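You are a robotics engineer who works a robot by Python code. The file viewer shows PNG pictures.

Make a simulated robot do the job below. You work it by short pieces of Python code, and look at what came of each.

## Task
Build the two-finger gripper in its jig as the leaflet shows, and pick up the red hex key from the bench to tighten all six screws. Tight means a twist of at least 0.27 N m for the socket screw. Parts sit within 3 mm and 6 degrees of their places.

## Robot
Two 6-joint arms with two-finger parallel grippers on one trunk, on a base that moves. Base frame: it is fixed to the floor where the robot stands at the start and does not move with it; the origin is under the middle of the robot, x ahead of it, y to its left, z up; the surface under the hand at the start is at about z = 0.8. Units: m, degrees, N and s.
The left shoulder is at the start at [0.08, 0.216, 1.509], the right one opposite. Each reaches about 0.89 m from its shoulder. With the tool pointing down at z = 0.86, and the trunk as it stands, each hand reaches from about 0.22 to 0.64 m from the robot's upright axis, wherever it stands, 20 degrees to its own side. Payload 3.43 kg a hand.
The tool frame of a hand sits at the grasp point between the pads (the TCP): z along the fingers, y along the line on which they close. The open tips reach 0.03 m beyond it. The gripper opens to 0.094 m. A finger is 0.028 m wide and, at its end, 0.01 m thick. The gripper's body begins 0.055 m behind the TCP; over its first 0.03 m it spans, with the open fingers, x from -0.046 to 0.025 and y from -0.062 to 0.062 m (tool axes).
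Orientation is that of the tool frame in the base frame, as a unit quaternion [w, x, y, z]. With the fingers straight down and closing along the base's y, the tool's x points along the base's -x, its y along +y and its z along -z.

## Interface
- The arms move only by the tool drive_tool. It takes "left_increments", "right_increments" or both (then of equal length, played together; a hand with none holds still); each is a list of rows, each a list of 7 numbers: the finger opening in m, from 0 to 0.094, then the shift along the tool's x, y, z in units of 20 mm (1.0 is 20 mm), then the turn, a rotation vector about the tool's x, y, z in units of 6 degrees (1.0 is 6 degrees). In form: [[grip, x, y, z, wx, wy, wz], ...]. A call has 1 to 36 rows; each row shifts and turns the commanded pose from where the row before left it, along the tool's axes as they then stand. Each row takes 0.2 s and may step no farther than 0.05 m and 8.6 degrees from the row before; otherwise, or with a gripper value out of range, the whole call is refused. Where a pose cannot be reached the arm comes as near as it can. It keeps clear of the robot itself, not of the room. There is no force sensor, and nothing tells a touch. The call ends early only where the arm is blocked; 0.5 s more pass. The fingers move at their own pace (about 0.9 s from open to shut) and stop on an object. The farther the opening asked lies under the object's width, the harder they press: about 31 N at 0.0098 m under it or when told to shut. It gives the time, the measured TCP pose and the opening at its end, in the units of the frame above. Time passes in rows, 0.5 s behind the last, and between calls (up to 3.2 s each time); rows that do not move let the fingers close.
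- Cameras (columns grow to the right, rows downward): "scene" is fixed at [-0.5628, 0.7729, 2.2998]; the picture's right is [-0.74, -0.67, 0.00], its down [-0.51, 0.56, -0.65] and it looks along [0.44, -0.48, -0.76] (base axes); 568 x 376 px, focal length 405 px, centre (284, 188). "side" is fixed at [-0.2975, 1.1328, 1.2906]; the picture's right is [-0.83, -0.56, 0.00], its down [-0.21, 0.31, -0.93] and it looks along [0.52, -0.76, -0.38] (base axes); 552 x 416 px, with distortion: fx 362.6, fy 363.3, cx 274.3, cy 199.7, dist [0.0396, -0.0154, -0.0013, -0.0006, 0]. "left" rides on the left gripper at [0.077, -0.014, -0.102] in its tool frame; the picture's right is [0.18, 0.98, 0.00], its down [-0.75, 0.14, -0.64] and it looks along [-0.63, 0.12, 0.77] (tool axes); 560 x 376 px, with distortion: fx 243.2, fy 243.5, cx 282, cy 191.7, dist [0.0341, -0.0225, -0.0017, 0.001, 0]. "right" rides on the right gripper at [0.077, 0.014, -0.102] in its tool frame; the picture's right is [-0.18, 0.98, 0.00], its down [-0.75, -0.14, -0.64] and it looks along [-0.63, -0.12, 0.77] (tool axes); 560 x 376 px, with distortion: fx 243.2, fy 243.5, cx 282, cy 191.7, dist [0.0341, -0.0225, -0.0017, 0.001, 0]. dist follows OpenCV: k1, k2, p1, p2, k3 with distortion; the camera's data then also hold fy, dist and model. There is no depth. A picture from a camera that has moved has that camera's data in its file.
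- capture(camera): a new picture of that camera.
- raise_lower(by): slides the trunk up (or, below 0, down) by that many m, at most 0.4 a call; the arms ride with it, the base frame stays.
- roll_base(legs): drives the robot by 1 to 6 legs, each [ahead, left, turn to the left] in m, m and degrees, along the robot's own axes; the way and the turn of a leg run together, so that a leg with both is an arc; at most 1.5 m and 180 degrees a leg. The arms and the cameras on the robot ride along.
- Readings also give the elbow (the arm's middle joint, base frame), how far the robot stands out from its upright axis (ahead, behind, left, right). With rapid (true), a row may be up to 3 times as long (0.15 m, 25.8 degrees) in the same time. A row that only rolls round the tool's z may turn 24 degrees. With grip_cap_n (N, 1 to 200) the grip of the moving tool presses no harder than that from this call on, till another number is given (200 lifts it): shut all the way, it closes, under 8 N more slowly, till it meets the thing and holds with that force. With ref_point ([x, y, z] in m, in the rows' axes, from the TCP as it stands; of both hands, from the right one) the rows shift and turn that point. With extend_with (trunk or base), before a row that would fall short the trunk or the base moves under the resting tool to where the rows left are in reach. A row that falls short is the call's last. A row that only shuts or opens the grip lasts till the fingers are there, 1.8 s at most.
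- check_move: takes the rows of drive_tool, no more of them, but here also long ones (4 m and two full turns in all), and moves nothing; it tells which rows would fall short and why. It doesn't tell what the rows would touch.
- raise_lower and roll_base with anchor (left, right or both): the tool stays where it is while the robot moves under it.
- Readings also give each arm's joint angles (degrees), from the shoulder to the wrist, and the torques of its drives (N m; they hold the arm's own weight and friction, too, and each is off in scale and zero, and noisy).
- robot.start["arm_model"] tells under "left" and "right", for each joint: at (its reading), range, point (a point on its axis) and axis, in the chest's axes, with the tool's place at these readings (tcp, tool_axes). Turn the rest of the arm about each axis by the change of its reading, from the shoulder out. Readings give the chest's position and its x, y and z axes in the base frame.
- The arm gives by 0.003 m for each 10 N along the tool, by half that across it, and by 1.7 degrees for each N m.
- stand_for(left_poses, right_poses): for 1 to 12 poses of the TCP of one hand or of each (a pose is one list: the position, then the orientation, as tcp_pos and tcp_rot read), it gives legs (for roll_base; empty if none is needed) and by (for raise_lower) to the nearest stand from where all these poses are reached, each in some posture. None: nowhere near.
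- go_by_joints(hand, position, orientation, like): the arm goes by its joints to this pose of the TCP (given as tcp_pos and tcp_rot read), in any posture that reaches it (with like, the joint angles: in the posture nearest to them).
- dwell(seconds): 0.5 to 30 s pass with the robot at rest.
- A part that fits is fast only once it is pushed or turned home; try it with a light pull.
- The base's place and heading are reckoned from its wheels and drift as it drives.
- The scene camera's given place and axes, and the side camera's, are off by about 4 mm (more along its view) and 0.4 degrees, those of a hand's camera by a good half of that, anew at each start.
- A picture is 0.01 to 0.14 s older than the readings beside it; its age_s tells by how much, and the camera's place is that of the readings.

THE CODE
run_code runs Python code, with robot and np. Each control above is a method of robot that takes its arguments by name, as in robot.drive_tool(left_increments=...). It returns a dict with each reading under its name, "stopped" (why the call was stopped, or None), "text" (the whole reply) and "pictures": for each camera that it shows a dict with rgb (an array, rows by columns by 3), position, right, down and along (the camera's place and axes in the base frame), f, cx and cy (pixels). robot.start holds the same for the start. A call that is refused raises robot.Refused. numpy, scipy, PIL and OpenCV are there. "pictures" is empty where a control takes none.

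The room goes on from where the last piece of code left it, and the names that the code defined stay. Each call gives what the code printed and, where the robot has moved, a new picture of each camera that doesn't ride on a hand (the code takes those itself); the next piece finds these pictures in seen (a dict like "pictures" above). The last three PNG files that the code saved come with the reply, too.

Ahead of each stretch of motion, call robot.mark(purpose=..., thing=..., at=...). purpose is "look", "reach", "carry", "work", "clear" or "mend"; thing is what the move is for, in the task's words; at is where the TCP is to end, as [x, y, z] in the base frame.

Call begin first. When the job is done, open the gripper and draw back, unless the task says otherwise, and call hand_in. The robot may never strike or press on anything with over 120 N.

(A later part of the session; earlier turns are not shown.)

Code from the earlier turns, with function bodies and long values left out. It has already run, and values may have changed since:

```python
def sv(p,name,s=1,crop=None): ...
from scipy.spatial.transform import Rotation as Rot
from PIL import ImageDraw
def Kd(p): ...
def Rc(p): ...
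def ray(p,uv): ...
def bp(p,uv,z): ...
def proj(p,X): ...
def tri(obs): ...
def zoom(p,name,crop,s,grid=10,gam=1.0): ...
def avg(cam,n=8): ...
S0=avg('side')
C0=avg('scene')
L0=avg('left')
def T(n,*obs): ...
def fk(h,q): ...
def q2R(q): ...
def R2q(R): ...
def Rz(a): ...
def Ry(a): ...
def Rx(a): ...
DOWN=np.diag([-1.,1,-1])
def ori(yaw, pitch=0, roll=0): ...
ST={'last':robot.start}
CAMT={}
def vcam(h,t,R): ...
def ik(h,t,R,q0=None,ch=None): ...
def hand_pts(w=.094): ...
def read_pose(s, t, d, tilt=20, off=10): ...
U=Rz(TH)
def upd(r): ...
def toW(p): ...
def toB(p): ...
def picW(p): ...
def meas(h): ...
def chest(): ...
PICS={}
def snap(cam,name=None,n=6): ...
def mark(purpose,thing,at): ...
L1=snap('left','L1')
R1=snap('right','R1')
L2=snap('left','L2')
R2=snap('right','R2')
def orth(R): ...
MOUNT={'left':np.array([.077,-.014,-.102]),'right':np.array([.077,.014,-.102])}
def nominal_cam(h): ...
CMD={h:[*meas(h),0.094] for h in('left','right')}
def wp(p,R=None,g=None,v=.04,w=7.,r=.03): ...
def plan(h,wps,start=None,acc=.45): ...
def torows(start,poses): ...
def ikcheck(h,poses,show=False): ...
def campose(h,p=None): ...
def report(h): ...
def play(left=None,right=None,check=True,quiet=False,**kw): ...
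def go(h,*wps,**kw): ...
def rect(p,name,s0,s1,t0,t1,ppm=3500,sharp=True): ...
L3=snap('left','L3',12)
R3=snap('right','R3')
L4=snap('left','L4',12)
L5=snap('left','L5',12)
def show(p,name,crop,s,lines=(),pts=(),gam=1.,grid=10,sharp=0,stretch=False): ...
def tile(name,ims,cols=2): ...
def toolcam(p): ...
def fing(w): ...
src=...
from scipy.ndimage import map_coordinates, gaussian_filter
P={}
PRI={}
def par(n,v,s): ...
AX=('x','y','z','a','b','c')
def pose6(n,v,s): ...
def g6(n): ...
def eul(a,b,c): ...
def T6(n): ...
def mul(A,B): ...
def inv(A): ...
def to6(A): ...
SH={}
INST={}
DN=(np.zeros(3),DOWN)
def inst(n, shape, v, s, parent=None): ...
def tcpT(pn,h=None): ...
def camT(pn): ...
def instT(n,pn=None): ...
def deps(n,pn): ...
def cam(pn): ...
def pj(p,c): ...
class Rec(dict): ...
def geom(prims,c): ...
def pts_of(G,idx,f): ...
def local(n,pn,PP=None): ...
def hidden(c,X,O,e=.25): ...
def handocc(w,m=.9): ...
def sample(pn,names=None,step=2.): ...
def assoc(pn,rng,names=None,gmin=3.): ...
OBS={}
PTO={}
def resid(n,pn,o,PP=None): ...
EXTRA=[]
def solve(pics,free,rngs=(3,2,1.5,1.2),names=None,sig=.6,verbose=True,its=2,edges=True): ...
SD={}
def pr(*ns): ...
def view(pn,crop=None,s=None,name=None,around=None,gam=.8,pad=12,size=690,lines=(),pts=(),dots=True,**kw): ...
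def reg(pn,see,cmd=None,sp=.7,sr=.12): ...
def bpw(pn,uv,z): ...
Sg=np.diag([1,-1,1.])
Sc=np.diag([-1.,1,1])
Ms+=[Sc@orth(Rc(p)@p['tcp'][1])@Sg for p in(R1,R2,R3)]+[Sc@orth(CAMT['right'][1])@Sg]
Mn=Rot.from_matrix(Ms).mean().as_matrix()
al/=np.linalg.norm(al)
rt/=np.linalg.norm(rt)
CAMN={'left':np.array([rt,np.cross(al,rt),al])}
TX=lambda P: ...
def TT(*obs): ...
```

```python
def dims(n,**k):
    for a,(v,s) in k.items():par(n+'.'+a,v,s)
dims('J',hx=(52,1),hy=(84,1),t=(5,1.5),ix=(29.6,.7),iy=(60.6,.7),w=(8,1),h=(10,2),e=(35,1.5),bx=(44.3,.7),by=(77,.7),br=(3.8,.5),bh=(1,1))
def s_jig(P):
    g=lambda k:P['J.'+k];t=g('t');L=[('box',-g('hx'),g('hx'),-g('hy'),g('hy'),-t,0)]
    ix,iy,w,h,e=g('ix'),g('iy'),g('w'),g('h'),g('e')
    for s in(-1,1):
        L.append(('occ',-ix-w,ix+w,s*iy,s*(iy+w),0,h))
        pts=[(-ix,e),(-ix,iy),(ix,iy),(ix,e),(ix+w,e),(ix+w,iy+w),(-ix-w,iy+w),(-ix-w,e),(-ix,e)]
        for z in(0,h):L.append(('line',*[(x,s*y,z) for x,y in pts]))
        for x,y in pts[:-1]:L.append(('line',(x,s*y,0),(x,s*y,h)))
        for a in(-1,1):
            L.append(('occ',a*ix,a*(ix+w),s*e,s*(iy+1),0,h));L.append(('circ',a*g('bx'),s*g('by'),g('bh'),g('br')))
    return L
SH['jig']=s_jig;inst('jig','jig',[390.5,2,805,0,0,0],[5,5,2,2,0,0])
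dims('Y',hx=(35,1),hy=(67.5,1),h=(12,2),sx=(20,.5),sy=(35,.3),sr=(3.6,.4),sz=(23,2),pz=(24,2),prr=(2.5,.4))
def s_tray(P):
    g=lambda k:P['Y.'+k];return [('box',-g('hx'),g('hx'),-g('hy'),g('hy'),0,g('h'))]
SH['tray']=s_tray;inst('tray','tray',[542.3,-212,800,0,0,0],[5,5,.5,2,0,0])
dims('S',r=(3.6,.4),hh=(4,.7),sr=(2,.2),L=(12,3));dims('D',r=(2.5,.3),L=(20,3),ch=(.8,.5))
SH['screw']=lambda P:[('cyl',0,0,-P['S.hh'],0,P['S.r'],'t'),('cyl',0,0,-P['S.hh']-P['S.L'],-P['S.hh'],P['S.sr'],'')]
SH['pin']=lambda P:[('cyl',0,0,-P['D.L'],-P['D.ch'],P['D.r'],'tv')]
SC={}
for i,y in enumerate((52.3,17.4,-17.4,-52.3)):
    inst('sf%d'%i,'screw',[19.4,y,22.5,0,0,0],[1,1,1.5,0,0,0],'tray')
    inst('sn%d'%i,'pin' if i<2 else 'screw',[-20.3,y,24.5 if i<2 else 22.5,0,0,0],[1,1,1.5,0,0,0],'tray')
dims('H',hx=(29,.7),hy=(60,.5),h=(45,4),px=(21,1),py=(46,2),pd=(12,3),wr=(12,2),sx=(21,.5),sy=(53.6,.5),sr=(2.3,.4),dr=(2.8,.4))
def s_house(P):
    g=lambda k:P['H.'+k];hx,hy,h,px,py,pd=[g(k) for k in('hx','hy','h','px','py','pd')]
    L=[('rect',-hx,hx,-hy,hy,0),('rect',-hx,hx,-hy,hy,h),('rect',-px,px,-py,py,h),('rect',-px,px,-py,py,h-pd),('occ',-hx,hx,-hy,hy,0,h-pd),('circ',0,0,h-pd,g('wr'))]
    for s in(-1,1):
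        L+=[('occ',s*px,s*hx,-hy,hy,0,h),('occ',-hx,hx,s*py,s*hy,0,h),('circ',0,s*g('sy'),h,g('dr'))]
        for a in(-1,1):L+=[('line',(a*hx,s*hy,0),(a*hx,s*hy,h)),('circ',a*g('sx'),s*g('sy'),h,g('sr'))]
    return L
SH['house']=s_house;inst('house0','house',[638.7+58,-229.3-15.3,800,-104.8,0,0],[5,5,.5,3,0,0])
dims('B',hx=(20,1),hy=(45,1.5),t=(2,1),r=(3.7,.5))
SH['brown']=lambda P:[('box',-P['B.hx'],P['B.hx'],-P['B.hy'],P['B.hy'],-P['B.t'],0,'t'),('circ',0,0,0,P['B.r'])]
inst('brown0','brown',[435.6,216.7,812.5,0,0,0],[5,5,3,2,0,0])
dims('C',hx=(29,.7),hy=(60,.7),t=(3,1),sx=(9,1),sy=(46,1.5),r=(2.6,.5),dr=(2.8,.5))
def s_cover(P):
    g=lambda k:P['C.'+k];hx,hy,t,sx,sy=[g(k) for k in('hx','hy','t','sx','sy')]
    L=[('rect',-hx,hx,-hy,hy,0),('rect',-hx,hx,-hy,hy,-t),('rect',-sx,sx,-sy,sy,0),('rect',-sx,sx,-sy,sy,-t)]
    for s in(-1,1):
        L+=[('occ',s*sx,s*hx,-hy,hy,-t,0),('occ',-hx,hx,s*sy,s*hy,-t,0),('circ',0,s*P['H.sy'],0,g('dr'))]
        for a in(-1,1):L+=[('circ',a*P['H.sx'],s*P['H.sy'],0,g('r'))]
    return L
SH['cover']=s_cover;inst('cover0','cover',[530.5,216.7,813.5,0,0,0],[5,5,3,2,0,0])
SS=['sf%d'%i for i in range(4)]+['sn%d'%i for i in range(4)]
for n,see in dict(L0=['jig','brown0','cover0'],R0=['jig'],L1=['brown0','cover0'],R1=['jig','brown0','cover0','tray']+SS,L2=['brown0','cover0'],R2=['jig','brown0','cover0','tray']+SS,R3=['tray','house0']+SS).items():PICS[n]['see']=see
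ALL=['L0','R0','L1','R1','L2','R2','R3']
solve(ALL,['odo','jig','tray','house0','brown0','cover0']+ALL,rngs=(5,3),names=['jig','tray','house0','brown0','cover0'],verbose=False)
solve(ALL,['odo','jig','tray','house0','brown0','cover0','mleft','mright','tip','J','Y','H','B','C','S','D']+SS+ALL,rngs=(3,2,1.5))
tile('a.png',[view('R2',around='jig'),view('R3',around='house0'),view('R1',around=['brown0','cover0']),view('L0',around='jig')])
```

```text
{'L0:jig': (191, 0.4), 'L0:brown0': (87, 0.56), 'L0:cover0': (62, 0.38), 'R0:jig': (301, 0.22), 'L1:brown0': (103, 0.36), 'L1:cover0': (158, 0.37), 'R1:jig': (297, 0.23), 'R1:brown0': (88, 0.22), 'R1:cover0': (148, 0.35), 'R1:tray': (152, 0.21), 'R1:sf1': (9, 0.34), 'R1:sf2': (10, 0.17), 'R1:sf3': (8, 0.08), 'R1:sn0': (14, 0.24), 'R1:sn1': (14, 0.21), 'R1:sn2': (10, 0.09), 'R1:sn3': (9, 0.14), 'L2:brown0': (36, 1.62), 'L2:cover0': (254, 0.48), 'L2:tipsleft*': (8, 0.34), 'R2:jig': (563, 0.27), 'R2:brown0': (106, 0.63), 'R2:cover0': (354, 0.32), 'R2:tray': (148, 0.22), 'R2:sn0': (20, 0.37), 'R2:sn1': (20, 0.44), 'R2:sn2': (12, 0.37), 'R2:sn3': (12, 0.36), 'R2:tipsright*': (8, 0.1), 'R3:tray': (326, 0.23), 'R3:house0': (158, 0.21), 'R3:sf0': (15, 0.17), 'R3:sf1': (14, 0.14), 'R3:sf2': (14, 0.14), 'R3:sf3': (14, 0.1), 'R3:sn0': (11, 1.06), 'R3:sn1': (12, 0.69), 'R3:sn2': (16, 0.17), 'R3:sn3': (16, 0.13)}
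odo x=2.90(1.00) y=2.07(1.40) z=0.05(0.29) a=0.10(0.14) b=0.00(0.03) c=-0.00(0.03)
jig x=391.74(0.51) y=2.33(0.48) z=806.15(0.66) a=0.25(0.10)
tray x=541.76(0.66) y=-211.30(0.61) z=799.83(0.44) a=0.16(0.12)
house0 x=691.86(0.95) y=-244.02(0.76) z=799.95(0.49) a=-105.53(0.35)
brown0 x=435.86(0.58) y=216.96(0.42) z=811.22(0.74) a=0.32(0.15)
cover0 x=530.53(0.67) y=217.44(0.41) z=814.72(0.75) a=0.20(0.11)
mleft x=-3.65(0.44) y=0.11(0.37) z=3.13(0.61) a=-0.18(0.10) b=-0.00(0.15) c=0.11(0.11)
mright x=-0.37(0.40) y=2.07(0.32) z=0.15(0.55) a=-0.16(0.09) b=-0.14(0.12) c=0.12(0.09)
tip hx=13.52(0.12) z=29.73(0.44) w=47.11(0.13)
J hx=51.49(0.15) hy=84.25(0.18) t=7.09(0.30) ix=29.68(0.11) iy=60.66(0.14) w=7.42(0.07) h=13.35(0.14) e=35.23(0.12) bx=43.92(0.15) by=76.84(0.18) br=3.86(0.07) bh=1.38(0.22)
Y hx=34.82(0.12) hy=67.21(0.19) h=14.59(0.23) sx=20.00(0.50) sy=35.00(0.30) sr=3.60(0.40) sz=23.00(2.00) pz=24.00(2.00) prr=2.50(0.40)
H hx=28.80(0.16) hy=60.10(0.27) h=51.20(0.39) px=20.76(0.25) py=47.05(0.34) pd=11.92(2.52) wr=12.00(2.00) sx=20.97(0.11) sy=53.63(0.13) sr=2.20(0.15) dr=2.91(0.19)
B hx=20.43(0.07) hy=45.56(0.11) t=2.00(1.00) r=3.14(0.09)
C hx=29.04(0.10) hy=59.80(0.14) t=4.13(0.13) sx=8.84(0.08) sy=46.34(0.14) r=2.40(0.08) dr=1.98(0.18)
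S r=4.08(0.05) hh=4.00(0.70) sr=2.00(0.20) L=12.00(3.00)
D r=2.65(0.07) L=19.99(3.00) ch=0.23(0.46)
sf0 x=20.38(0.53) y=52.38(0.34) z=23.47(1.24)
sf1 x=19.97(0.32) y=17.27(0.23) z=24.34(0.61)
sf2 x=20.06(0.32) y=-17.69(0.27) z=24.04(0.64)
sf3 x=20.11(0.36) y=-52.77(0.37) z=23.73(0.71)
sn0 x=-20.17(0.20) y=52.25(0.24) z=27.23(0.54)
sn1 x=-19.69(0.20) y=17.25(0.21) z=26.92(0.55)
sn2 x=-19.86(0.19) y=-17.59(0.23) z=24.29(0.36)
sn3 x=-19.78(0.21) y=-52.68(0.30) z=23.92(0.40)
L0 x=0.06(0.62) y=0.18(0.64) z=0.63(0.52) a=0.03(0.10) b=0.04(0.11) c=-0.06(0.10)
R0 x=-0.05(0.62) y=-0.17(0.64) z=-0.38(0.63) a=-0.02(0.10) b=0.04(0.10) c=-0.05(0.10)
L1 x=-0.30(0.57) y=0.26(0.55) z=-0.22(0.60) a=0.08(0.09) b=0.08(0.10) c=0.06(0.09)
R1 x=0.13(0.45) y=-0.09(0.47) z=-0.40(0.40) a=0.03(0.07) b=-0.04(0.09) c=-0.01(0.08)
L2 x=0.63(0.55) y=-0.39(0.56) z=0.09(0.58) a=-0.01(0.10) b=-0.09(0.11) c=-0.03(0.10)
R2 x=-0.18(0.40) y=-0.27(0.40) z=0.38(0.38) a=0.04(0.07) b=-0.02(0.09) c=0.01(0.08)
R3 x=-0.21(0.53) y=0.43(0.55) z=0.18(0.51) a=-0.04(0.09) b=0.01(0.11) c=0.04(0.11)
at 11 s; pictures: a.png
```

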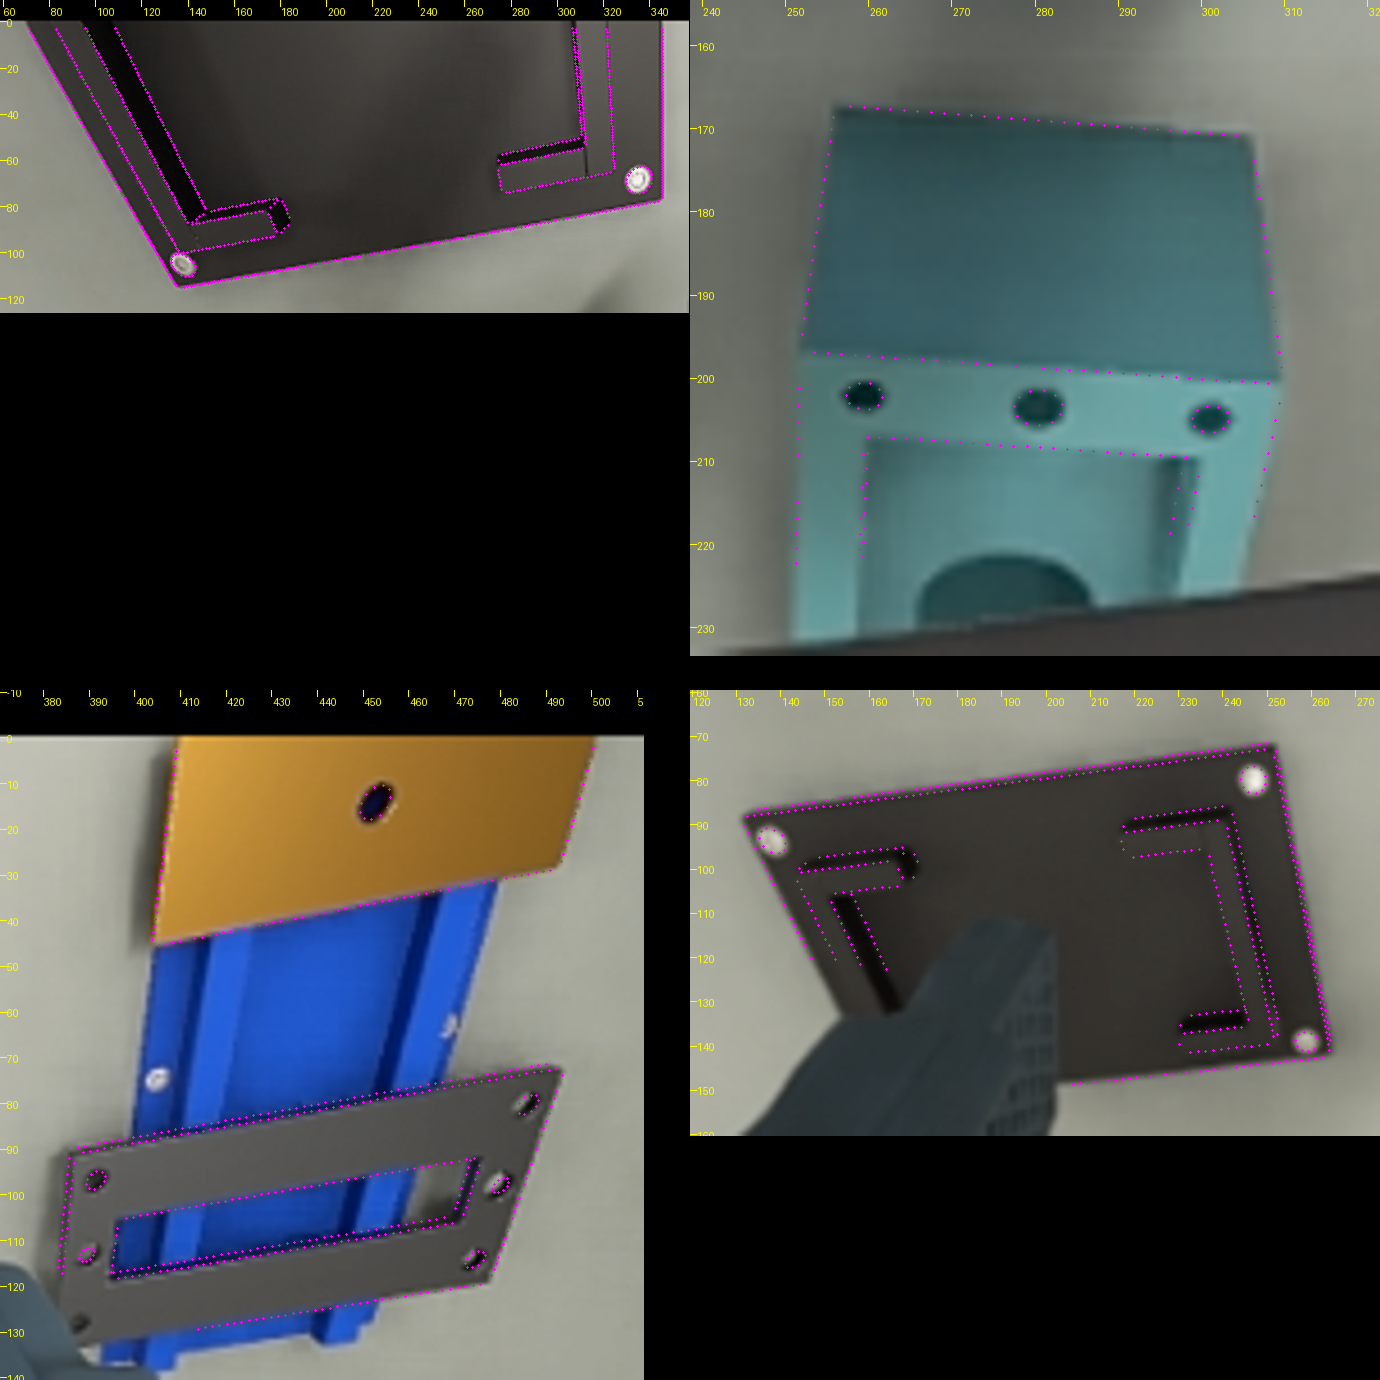

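```python
for n in('S0','C0'):
    PICS[n]['cam']={'S0':'side','C0':'scene'}[n];PICS[n]['see']=[];pose6('m'+PICS[n]['cam'],[0]*6,[5,5,5,.5,.5,.5]);pose6(n,[0]*6,[0]*6)
dims('M',r=(11.5,1.5),h=(30,5),h1=(18,5),sr=(3,.5),sh=(12,3))
SH['motor']=lambda P:[('cyl',0,0,0,P['M.h'],P['M.r']),('circ',0,0,P['M.h1'],P['M.r']),('cyl',0,0,P['M.h'],P['M.h']+P['M.sh'],P['M.sr'],'tv')]
print(bpw('L0',(425,176),800),bpw('R1',(545,96),800))
x=bpw('L0',(425,176),800)
inst('motor0','motor',[x[0],x[1],800,0,0,0],[5,5,.3,0,0,0])
for n in('L0','R1'):PICS[n]['see'].append('motor0')
solve(['L0','R1'],['motor0'],rngs=(4,3),names=['motor0'],verbose=False)
solve(['L0','R1'],['motor0','M'],rngs=(3,2,1.5),names=['motor0'])
tile('a.png',[view('L0',around='motor0'),view('R1',around='motor0')])
hp=g6('house0')
for pit in(0,8,12,15):
    R=ori(hp[3]+90,pit);print(pit,ik('right',np.array([hp[0],hp[1],853])/1e3,R))
```

```text
[547.112  360.6259 800.    ] [548.7931 364.7583 800.    ]
{'L0:motor0': (45, 0.47), 'R1:motor0': (47, 0.19)}
motor0 x=542.53(0.23) y=357.58(0.32) z=799.94(0.28)
M r=12.14(0.12) h=29.84(0.40) h1=17.77(0.42) sr=3.16(0.32) sh=9.66(0.75)
0 (array([  3.9561,  55.9175,   0.    ,  12.4864,  -0.0143, -67.2063,  12.242 ]), 6.259896037580814)
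8 (array([  3.3617,  43.5436,   0.    ,  36.6262,  -1.8725, -72.3726,  13.2765]), 1.5788811702785247e-13)
12 (array([  3.0467,  39.2925,   0.    ,  44.0971,  -2.8688, -71.7134,  13.7675]), 1.7780563057234233e-12)
15 (array([  2.8034,  36.6384,   0.    ,  48.4351,  -3.6597, -70.497 ,  14.1696]), 2.8392558735781794e-13)
at 11 s; pictures: a.png
```

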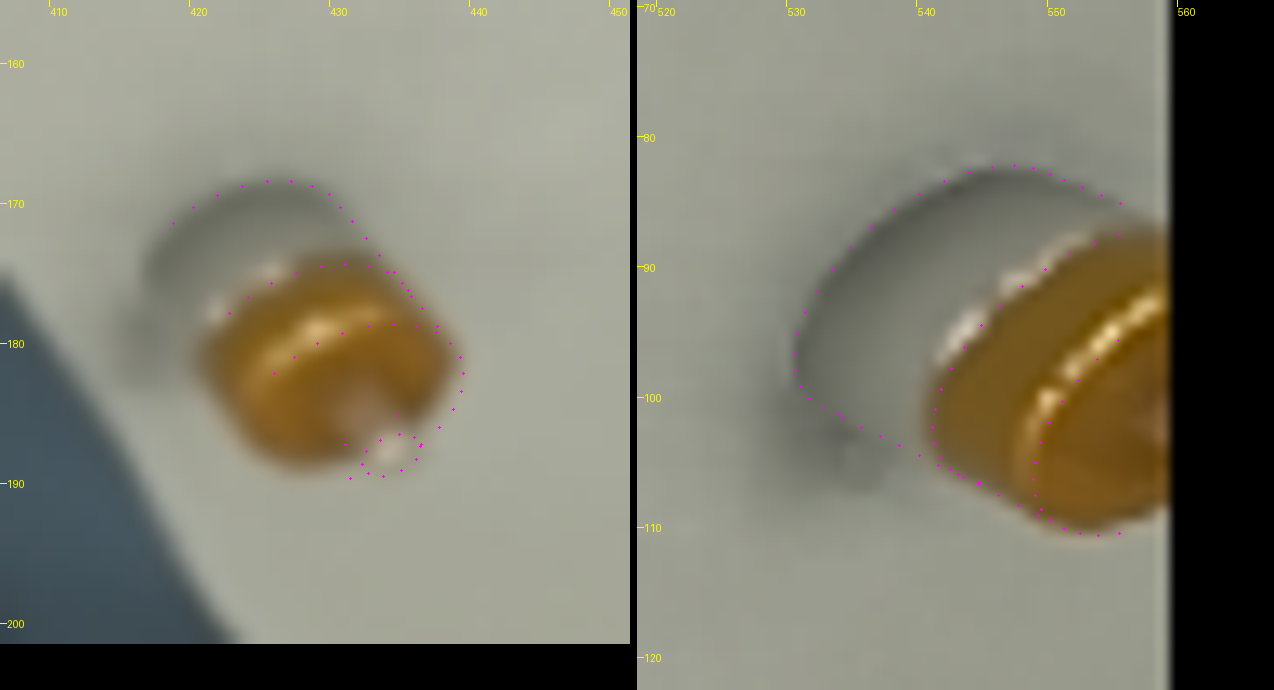

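```python
def mm(*a): return np.array(a if len(a)>1 else a[0],float)/1e3
def shot(h,pn,see,n=6,mate=None,**kw):
    p=snap(h,pn,n);o='left' if h=='right' else 'right';t,R=meas(o);p['other']=(t*1e3,R);p['ogrip']=ST['last'][o+'_gripper_width'];p['cmd']=list(CMD[h]);p['mate']=mate
    reg(pn,see,CMD[h],**kw);return p
def hold(h,g,n=1): return [[CMD[h][0],CMD[h][1],g]]*n
def grip(h,g,**kw): return play(**{h:hold(h,g)},check=False,**kw)
hp=g6('house0');Rg=ori(hp[3]+90,10);pg=mm(hp[0],hp[1],853)-Rg[:,2]*0+Rz(hp[3]+90)@mm(-3,0,0)
pr_=plan('right',[wp(pg-Rg[:,2]*.055,Rg,.08,r=.03),wp(pg,v=.02)])
pl=plan('left',[wp(mm(555,200,915),ori(0,15),.03,r=.08),wp(mm(542,358,895),ori(0))])
mark('reach','housing',pg)
play(left=pl,right=pr_)
shot('right','R4',['house0']);shot('left','L6',['motor0'])
solve(['R4'],['R4'],rngs=(4,3,2))
tile('a.png',[view('R4',around='house0'),view('L6',around='motor0')])
```

```text
left t 14.5 at [0.5447 0.357  0.8932] err mm [ 2.7 -1.  -1.8] cam err [ 2.3 -1.7 -2.5] rot [ 0.07 -0.2  -0.35] grip 0.03
right t 14.5 at [ 0.6888 -0.2439  0.8688] err mm [-0.2 -0.7 15.8] cam err [-0.2  0.5 14.7] rot [-2.03  0.04 -0.49] grip 0.0802
{'R4:house0': (107, 0.6)}
R4 x=0.62(0.16) y=0.18(0.16) z=0.03(0.33) a=-0.04(0.10) b=-0.05(0.12) c=-0.03(0.12)
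at 15 s; pictures: scene, side, a.png
```

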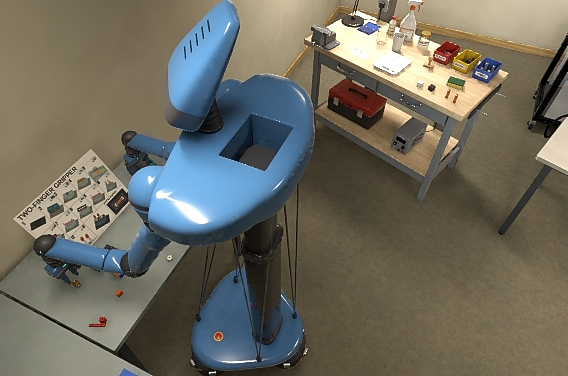

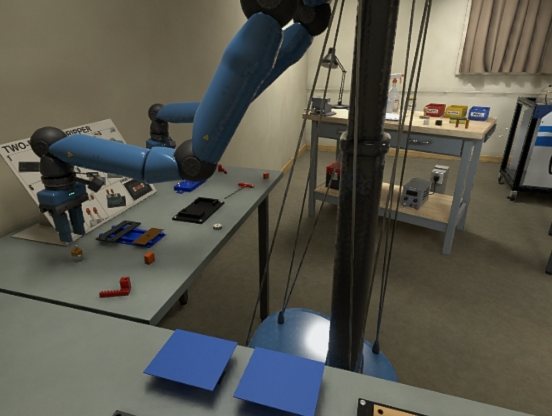

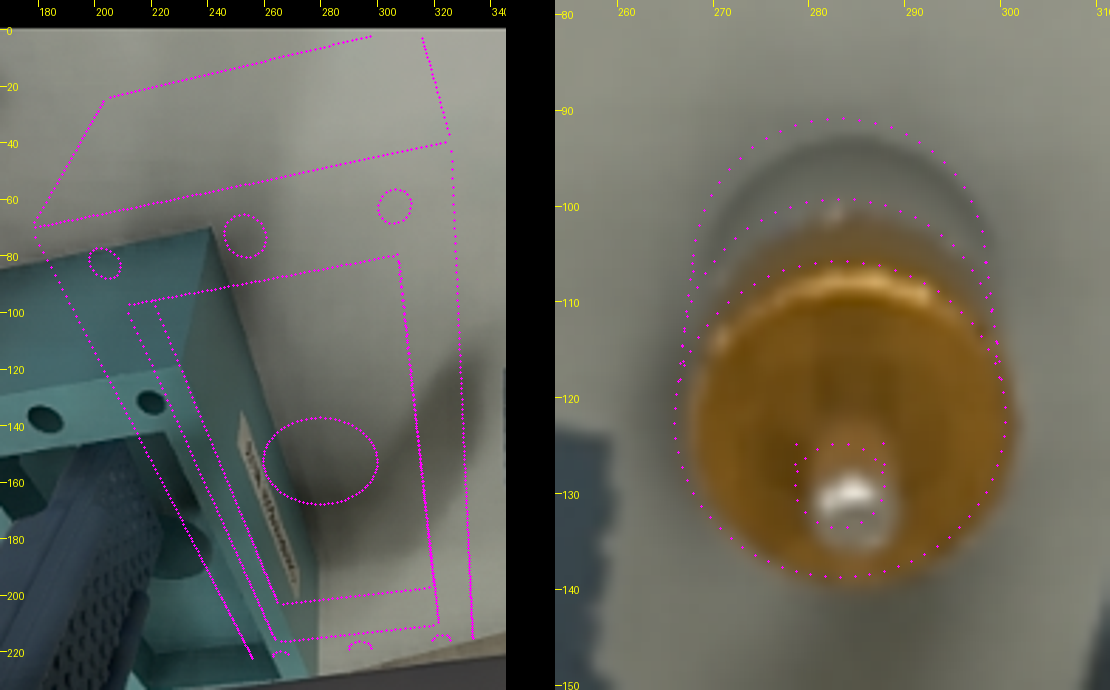

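```python
print(ST['last']['text'])
S1=snap('side','S1');C1=snap('scene','C1')
show(PICS['R4'],'a.png',(0,0,560,260),2.5,grid=20,gam=.7)
tile('b.png',[show(S0,None,(120,130,230,210),6,gam=.7),show(S1,None,(120,130,230,210),6,gam=.7),show(C0,None,(110,120,220,200),6,gam=.7),show(C1,None,(110,120,220,200),6,gam=.7)])
print(np.array([x[0] for x in pr_])*1e3)
```

```text
t: 14.5
left_tcp_pos: [0.567, 0.7551, 0.8932]
left_tcp_rot: [0.003, -0.151, 0.989, -0.001]
left_gripper_width: 0.03
left_joint angles: [15.5, 21.9, 0.0, 81.1, 0.0, -102.9, -16.5]
left_joint torques: [-0.87, 15.32, -0.28, 7.42, -0.03, 0.02, -0.03]
left_elbow: [0.3038, 0.5788, 1.0592]
right_tcp_pos: [0.8869, 0.2265, 0.8688]
right_tcp_rot: [0.092, -0.016, 0.996, -0.015]
right_gripper_width: 0.0802
right_joint angles: [2.4, 40.3, 0.0, 44.7, -4.4, -75.6, 14.8]
right_joint torques: [-0.03, 5.69, 0.88, -0.45, 0.84, 0.75, 0.1]
right_elbow: [0.5528, 0.1449, 1.1319]
left joints allow a turn about the tool's z of: [150.0, -180.0]
right joints allow a turn about the tool's z of: [150.0, -180.0]
trunk travel left (down, up): [-0.715, 0.125]
robot x, y, heading: [0.1549, 0.2475, 18.5]
stands out: [0.724, 0.379, 0.395, 0.329]
chest position: [0.1505, 0.2533, 1.3849]
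chest axes: [[0.949, 0.3151, 0.0032], [-0.3151, 0.9491, -0.0015], [-0.0036, 0.0004, 1.0]]
[[ 563.0579 -216.6574  928.5251]
 [ 587.083  -221.599   924.1278]
 [ 623.3612 -229.0609  917.4877]
 [ 658.696  -236.3358  910.4644]
 [ 677.325  -240.2881  897.5262]
 [ 684.3907 -241.9477  879.9232]
 [ 687.573  -242.8319  861.1913]
 [ 688.9647 -243.2185  853.    ]]
at 15 s; pictures: a.png, b.png
```

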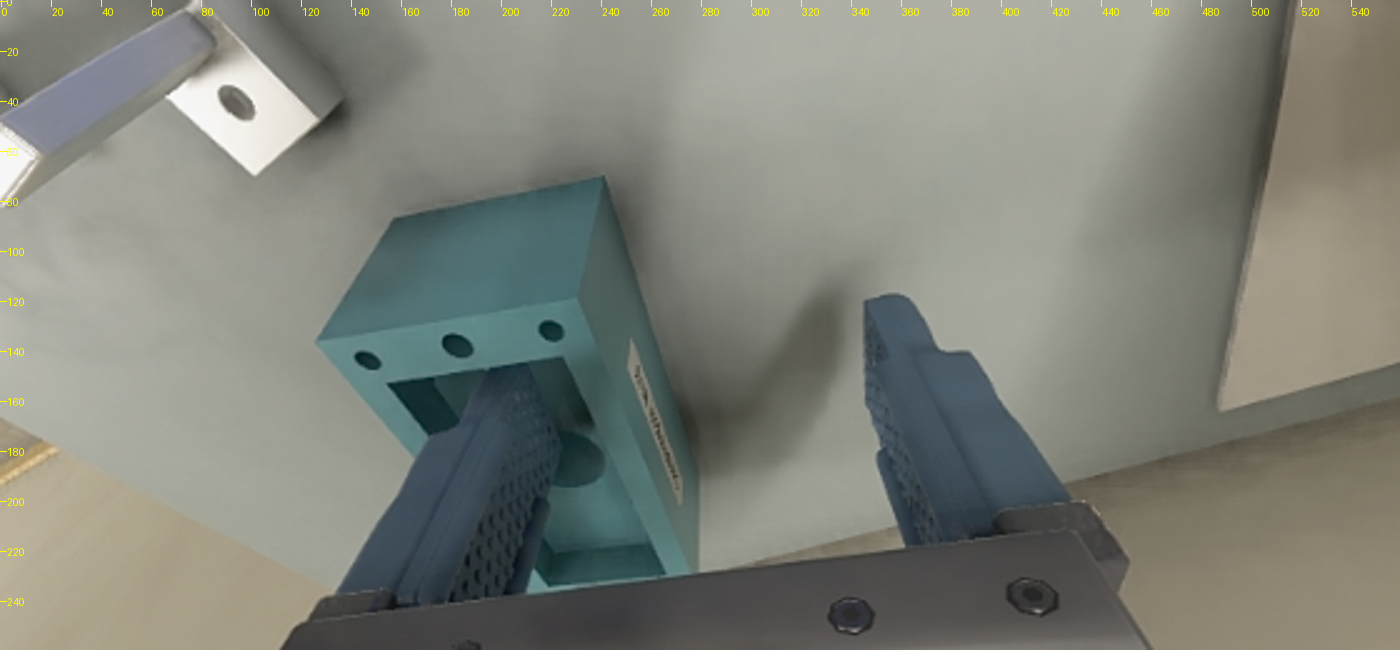

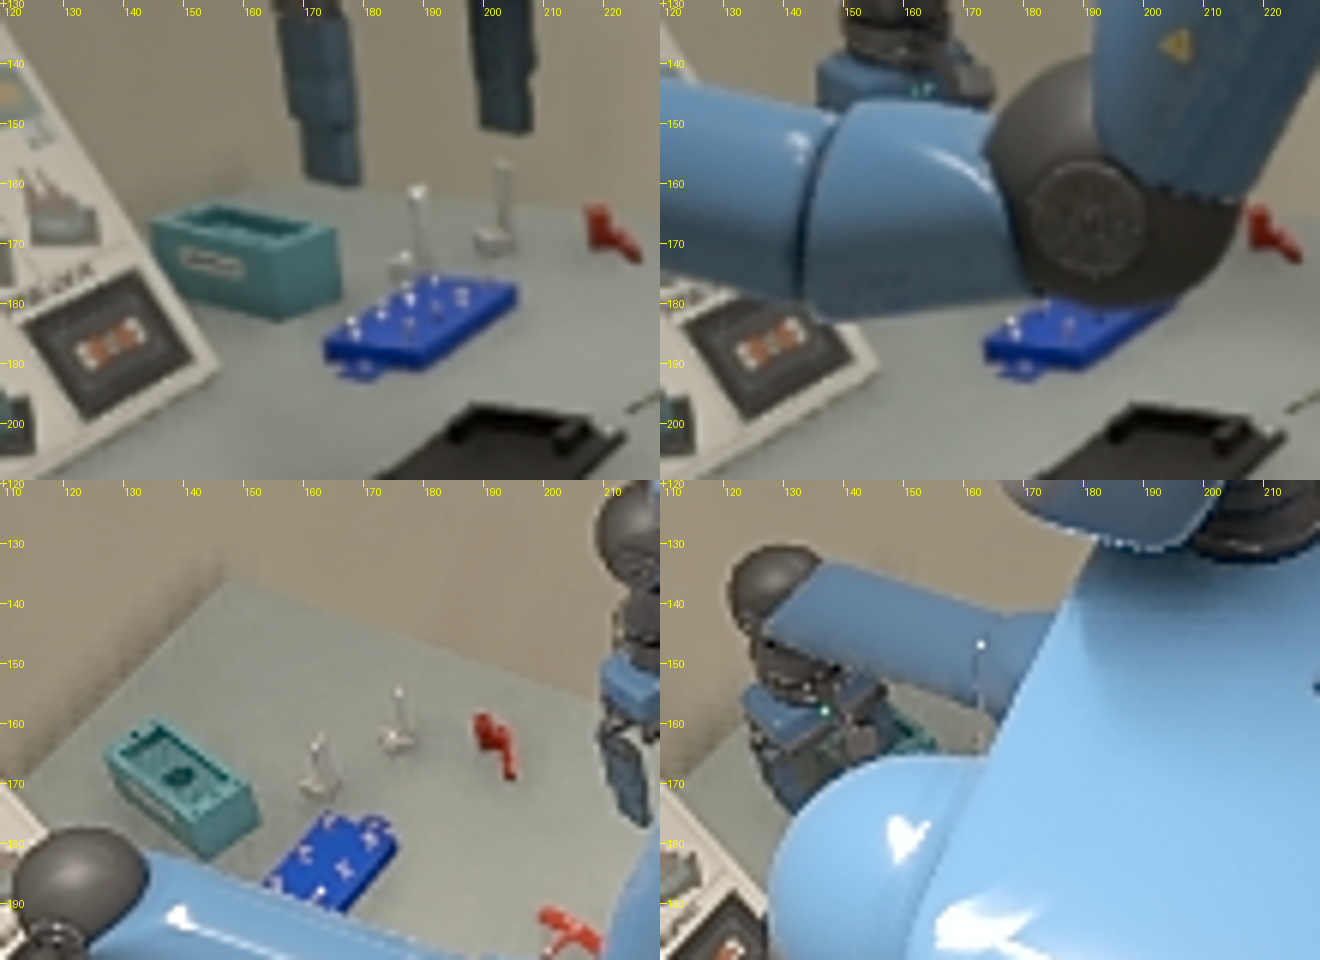

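```python
reg('R4',['house1'])
print(bpw('R4',[(156.7,87),(241,70)],800),bpw('R4',[(126.5,136.5),(230,119),(182.5,138)],851))
a=bpw('R4',[(126.5,136.5),(230,119)],851);d=a[1]-a[0];yaw=np.degrees(np.arctan2(d[1],d[0]));print(yaw,np.linalg.norm(d))
c=a.mean(0)+Rz(yaw-90)@[60,0,0]
inst('house1','house',[c[0],c[1],800,yaw-180,0,0],[8,8,3,5,3,3])
solve(['R4'],['house1'],rngs=(5,3,2,1.5))
for n in('S0','C0'):PICS[n]['see']=['house0','tray']
tile('a.png',[view('R4',around='house1'),view('S0',around=['house0','tray']),view('C0',around=['house0','tray']),view('R3',(200,100,360,260))])
```

```text
[[ 640.2295 -308.9691  800.    ]
 [ 655.2251 -253.4344  800.    ]] [[ 640.48   -308.2255  851.    ]
 [ 655.3214 -253.451   851.    ]
 [ 653.892  -282.726   851.    ]]
74.83943900227565 56.749505067044474
{'R4:house1': (445, 0.35)}
house1 x=705.80(0.10) y=-297.20(0.14) z=798.47(0.18) a=-105.26(0.07) b=0.24(0.13) c=-0.47(0.09)
at 15 s; pictures: a.png
```

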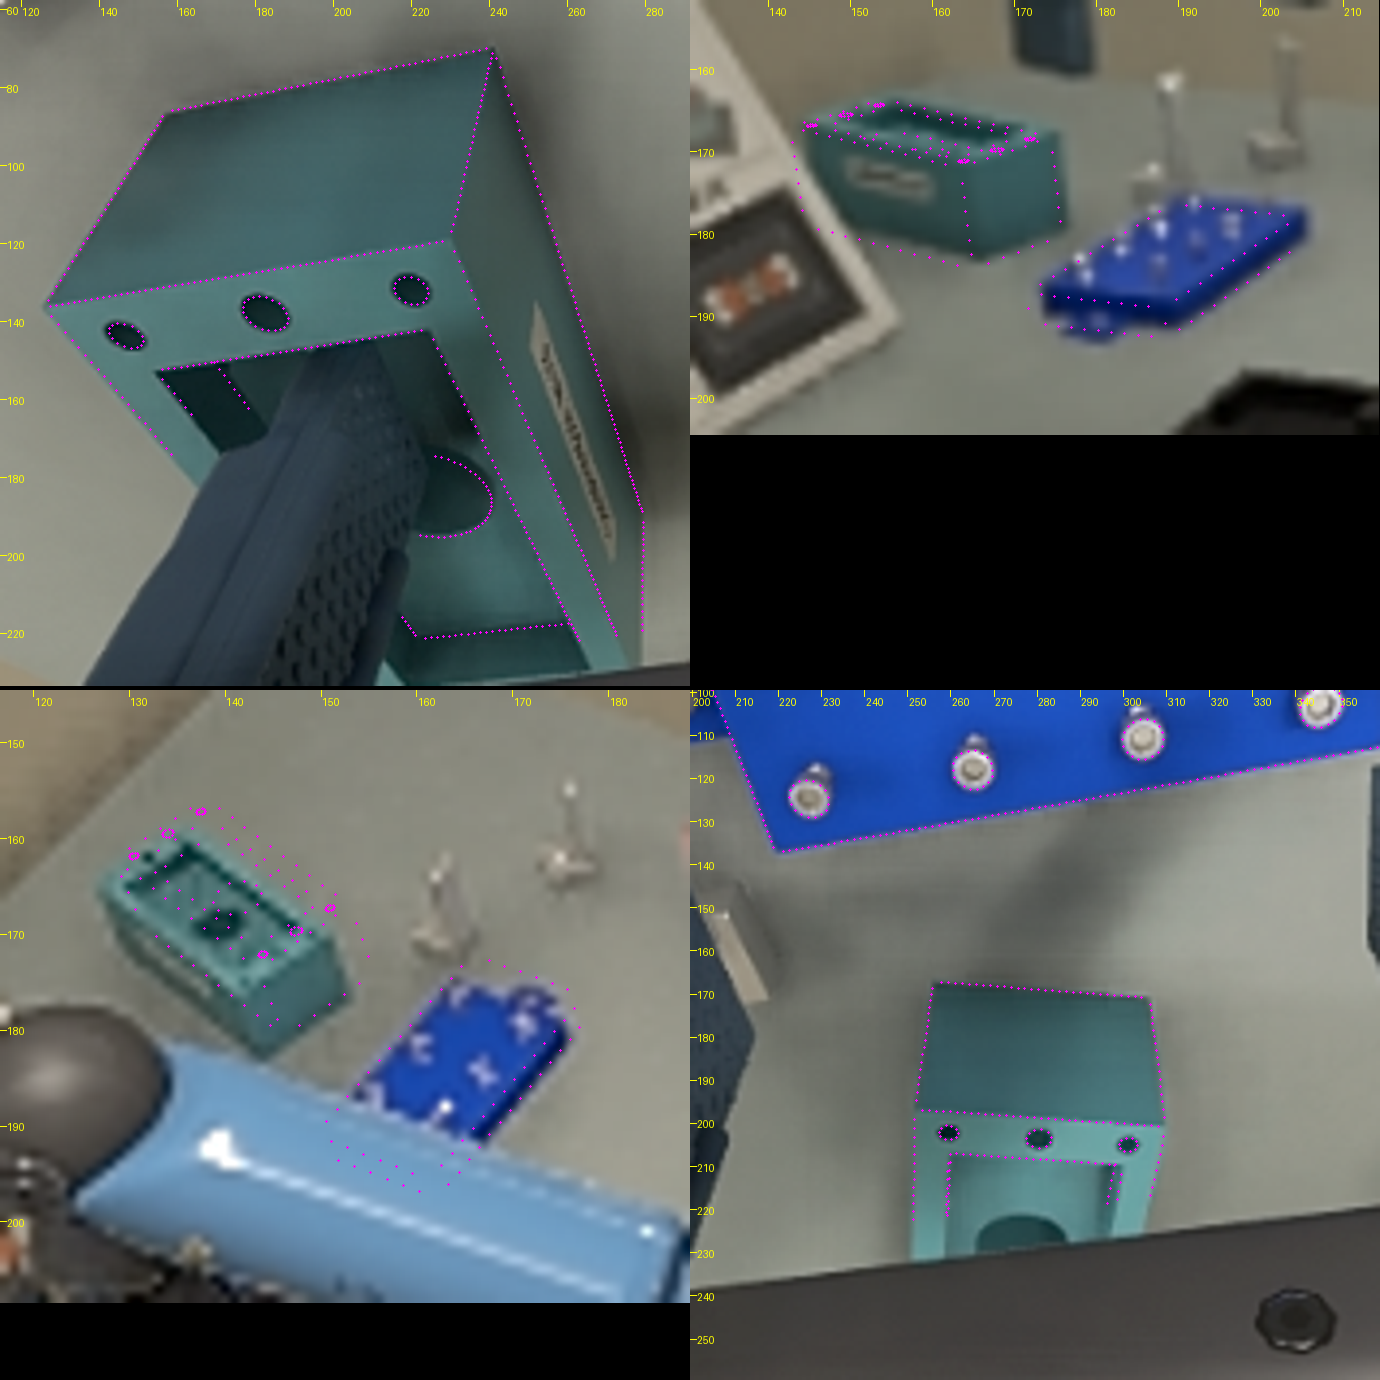

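```python
print(bpw('R1',(98.3,200),812),bpw('R4',(94,40.5),812))
print(bpw('R1',(49,192.5),812),bpw('R3',(127,153),812))
tile('a.png',[show(R1,None,(5,170,125,230),6),show(PICS['R4'],None,(0,0,150,90),4.6),show(C0,None,(120,145,200,200),8),show(C1,None,(120,145,200,200),8)])
solve(['L6','L0','R1'],['motor0','M','L6'],rngs=(4,3,2,1.5),names=['motor0'])
view('L6',around='motor0',name='b.png')
```

```text
[ 605.7231 -308.0341  812.    ] [ 604.8477 -309.8182  812.    ]
[ 576.9526 -378.3052  812.    ] [ 578.334 -378.666  812.   ]
{'L6:motor0': (101, 0.41), 'L0:motor0': (40, 0.46), 'R1:motor0': (46, 0.37)}
motor0 x=542.77(0.22) y=357.93(0.29) z=799.72(0.27)
M r=11.99(0.09) h=29.15(0.38) h1=17.70(0.38) sr=2.96(0.13) sh=10.95(0.77)
L6 x=-0.66(0.32) y=-0.97(0.31) z=0.03(0.62) a=0.00(0.12) b=0.04(0.12) c=-0.01(0.11)
at 15 s; pictures: a.png, b.png
```

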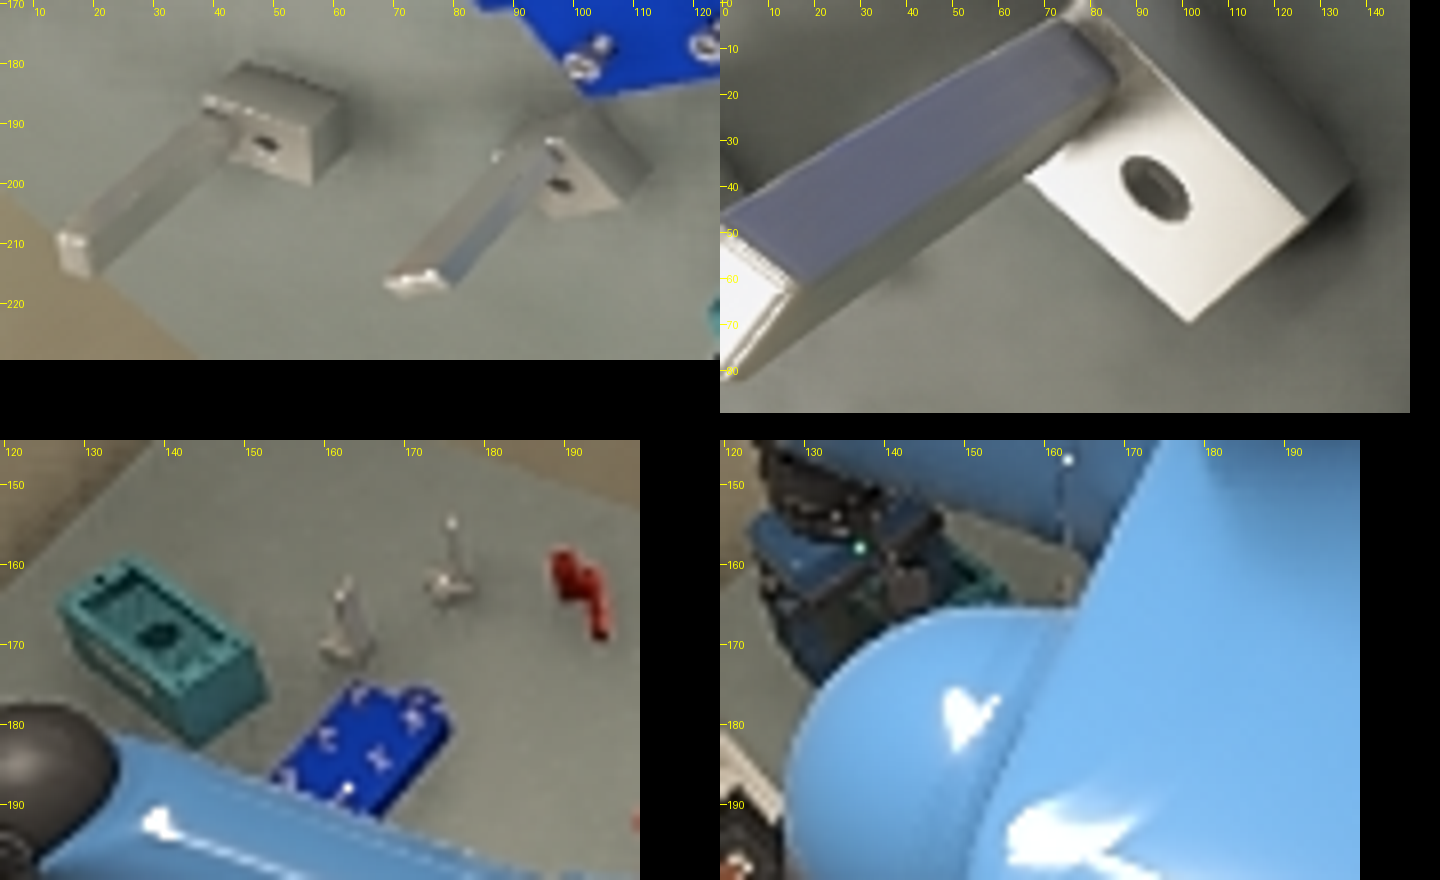

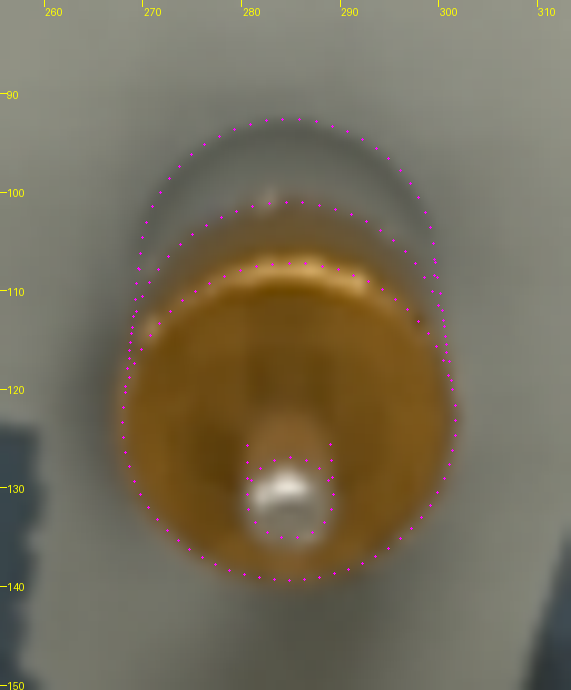

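```python
hp=g6('house1');Rg=ori(hp[3]+90,14);pg=mm(hp[0],hp[1],853)+Rz(hp[3]+90)@mm(-6,0,0)
print(ik('right',pg,Rg))
c=CMD['right'][0]
mark('mend','housing',pg-Rg[:,2]*.045)
go('right',wp(c+mm(-4,1,48),r=.012,v=.03),wp(pg-Rg[:,2]*.047,Rg))
shot('right','R5',['house2']);inst('house2','house',[hp[0],hp[1],800,hp[3],0,0],[8,8,.4,5,0,0])
solve(['R5'],['house2','R5'],rngs=(5,3,2,1.5));report('left')
view('R5',(100,0,460,240),name='a.png',size=1200)
```

```text
(array([  7.9067,  42.5828,   0.    ,  36.9461,  -2.069 , -65.8782,   8.6386]), 1.897931443187986e-12)
right t 16.0 at [ 0.6895 -0.293   0.8988] err mm [ 0.4 -0.4  0.2] cam err [ 0.7  0.2 -0.5] rot [-0.   -0.05 -0.1 ] grip 0.0801
{'R5:house2': (610, 0.31)}
house2 x=706.73(0.70) y=-296.16(0.71) z=799.92(0.35) a=-105.37(0.13)
R5 x=-0.01(0.70) y=-0.01(0.70) z=0.25(0.36) a=-0.00(0.12) b=-0.06(0.06) c=-0.02(0.09)
left t 16.0 at [0.5461 0.3556 0.8922] err mm [ 4.1 -2.4 -2.8] cam err [ 5.6 -2.9 -4.3] rot [-0.   -0.11 -0.23] grip 0.03
at 16 s; pictures: scene, side, a.png
```

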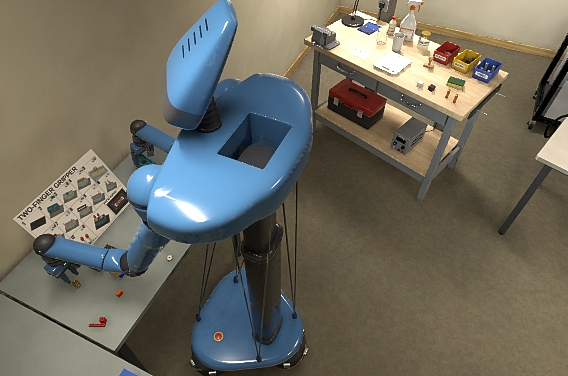

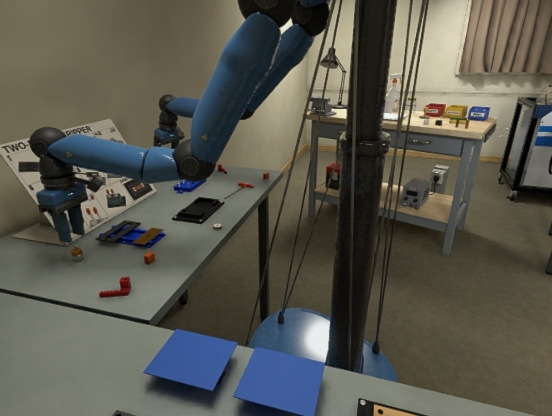

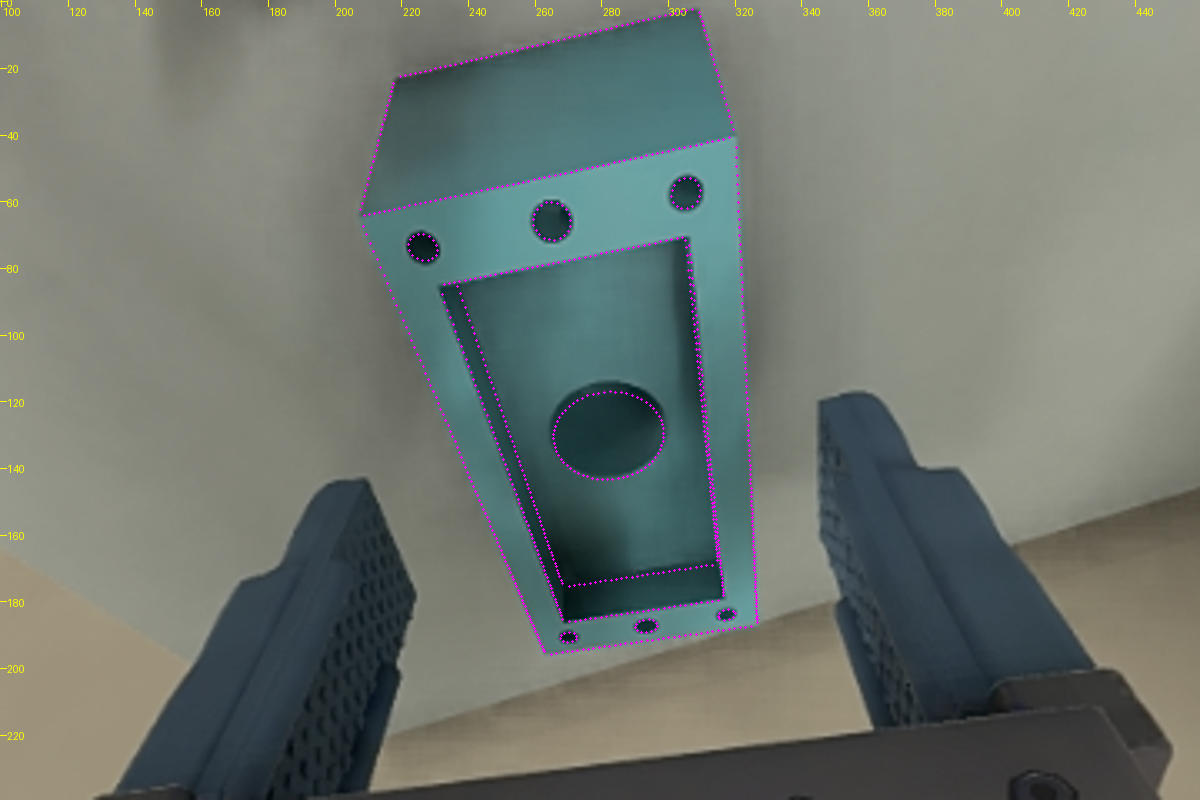

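```python
P['H.pd']=14;P['H.wr']=12.7
PICS['R4']['see']=['house1']
solve(['R5','R4','R3'],['house2','house1','H','R5'],rngs=(3,2,1.5),names=['house0','house1','house2'])
hp=g6('house2');pg=mm(hp[0],hp[1],853)+Rz(hp[3]+90)@mm(-6,0,0);Rg=ori(hp[3]+90,14)
mark('reach','housing',pg)
go('right',wp(pg,Rg,v=.02))
assert abs(meas('right')[0][2]-pg[2])<.003
grip('right',.04)
shot('right','R6',['houseH'])
def attach(n,src,pn,s=(1.5,1.5,1.5,2,2,2),h=None):
    h=h or PICS[pn]['cam'];A=mul(inv(mul(tcpT(pn,h),DN)),instT(src,pn));inst(n,INST[src]['shape'],to6(A),s,parent=h)
attach('houseH','house2','R6');pr('houseH')
solve(['R6'],['houseH'],rngs=(4,3,2,1.5))
view('R6',(100,0,460,240),name='a.png',size=1200)
```

```text
{'R5:house2': (637, 0.18), 'R4:house1': (464, 0.2), 'R3:house0': (151, 0.24)}
house2 x=706.54(0.73) y=-296.09(0.71) z=799.96(0.36) a=-105.37(0.13)
house1 x=705.74(0.21) y=-297.14(0.22) z=799.37(0.34) a=-105.31(0.07) b=0.06(0.12) c=-0.01(0.09)
H hx=28.85(0.06) hy=59.97(0.12) h=51.16(0.15) px=20.90(0.07) py=46.91(0.12) pd=13.88(0.14) wr=12.84(0.10) sx=20.95(0.07) sy=53.47(0.12) sr=2.48(0.04) dr=3.09(0.06)
R5 x=-0.01(0.70) y=-0.01(0.70) z=0.12(0.44) a=-0.00(0.12) b=-0.01(0.07) c=0.01(0.09)
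right t 17.1 at [ 0.7019 -0.2937  0.8518] err mm [ 1.2  0.8 -1.2] cam err [ 1.6 -0.3 -0.7] rot [ 0.03 -0.13 -0.04] grip 0.0801
right t 18.6 at [ 0.7003 -0.2955  0.8516] err mm [-0.4 -1.  -1.4] cam err [ 0.1 -0.5 -2. ] rot [-0.05 -0.05  0.04] grip 0.0624
houseH x=-6.81(0.00) y=0.65(0.00) z=-51.94(0.00) a=-90.02(0.00) b=0.04(0.00) c=-14.09(0.00)
{'R6:houseH': (648, 0.23)}
houseH x=-5.81(0.06) y=-0.19(0.10) z=-52.50(0.09) a=-90.03(0.05) b=-0.06(0.12) c=-14.16(0.05)
at 19 s; pictures: scene, side, a.png
```

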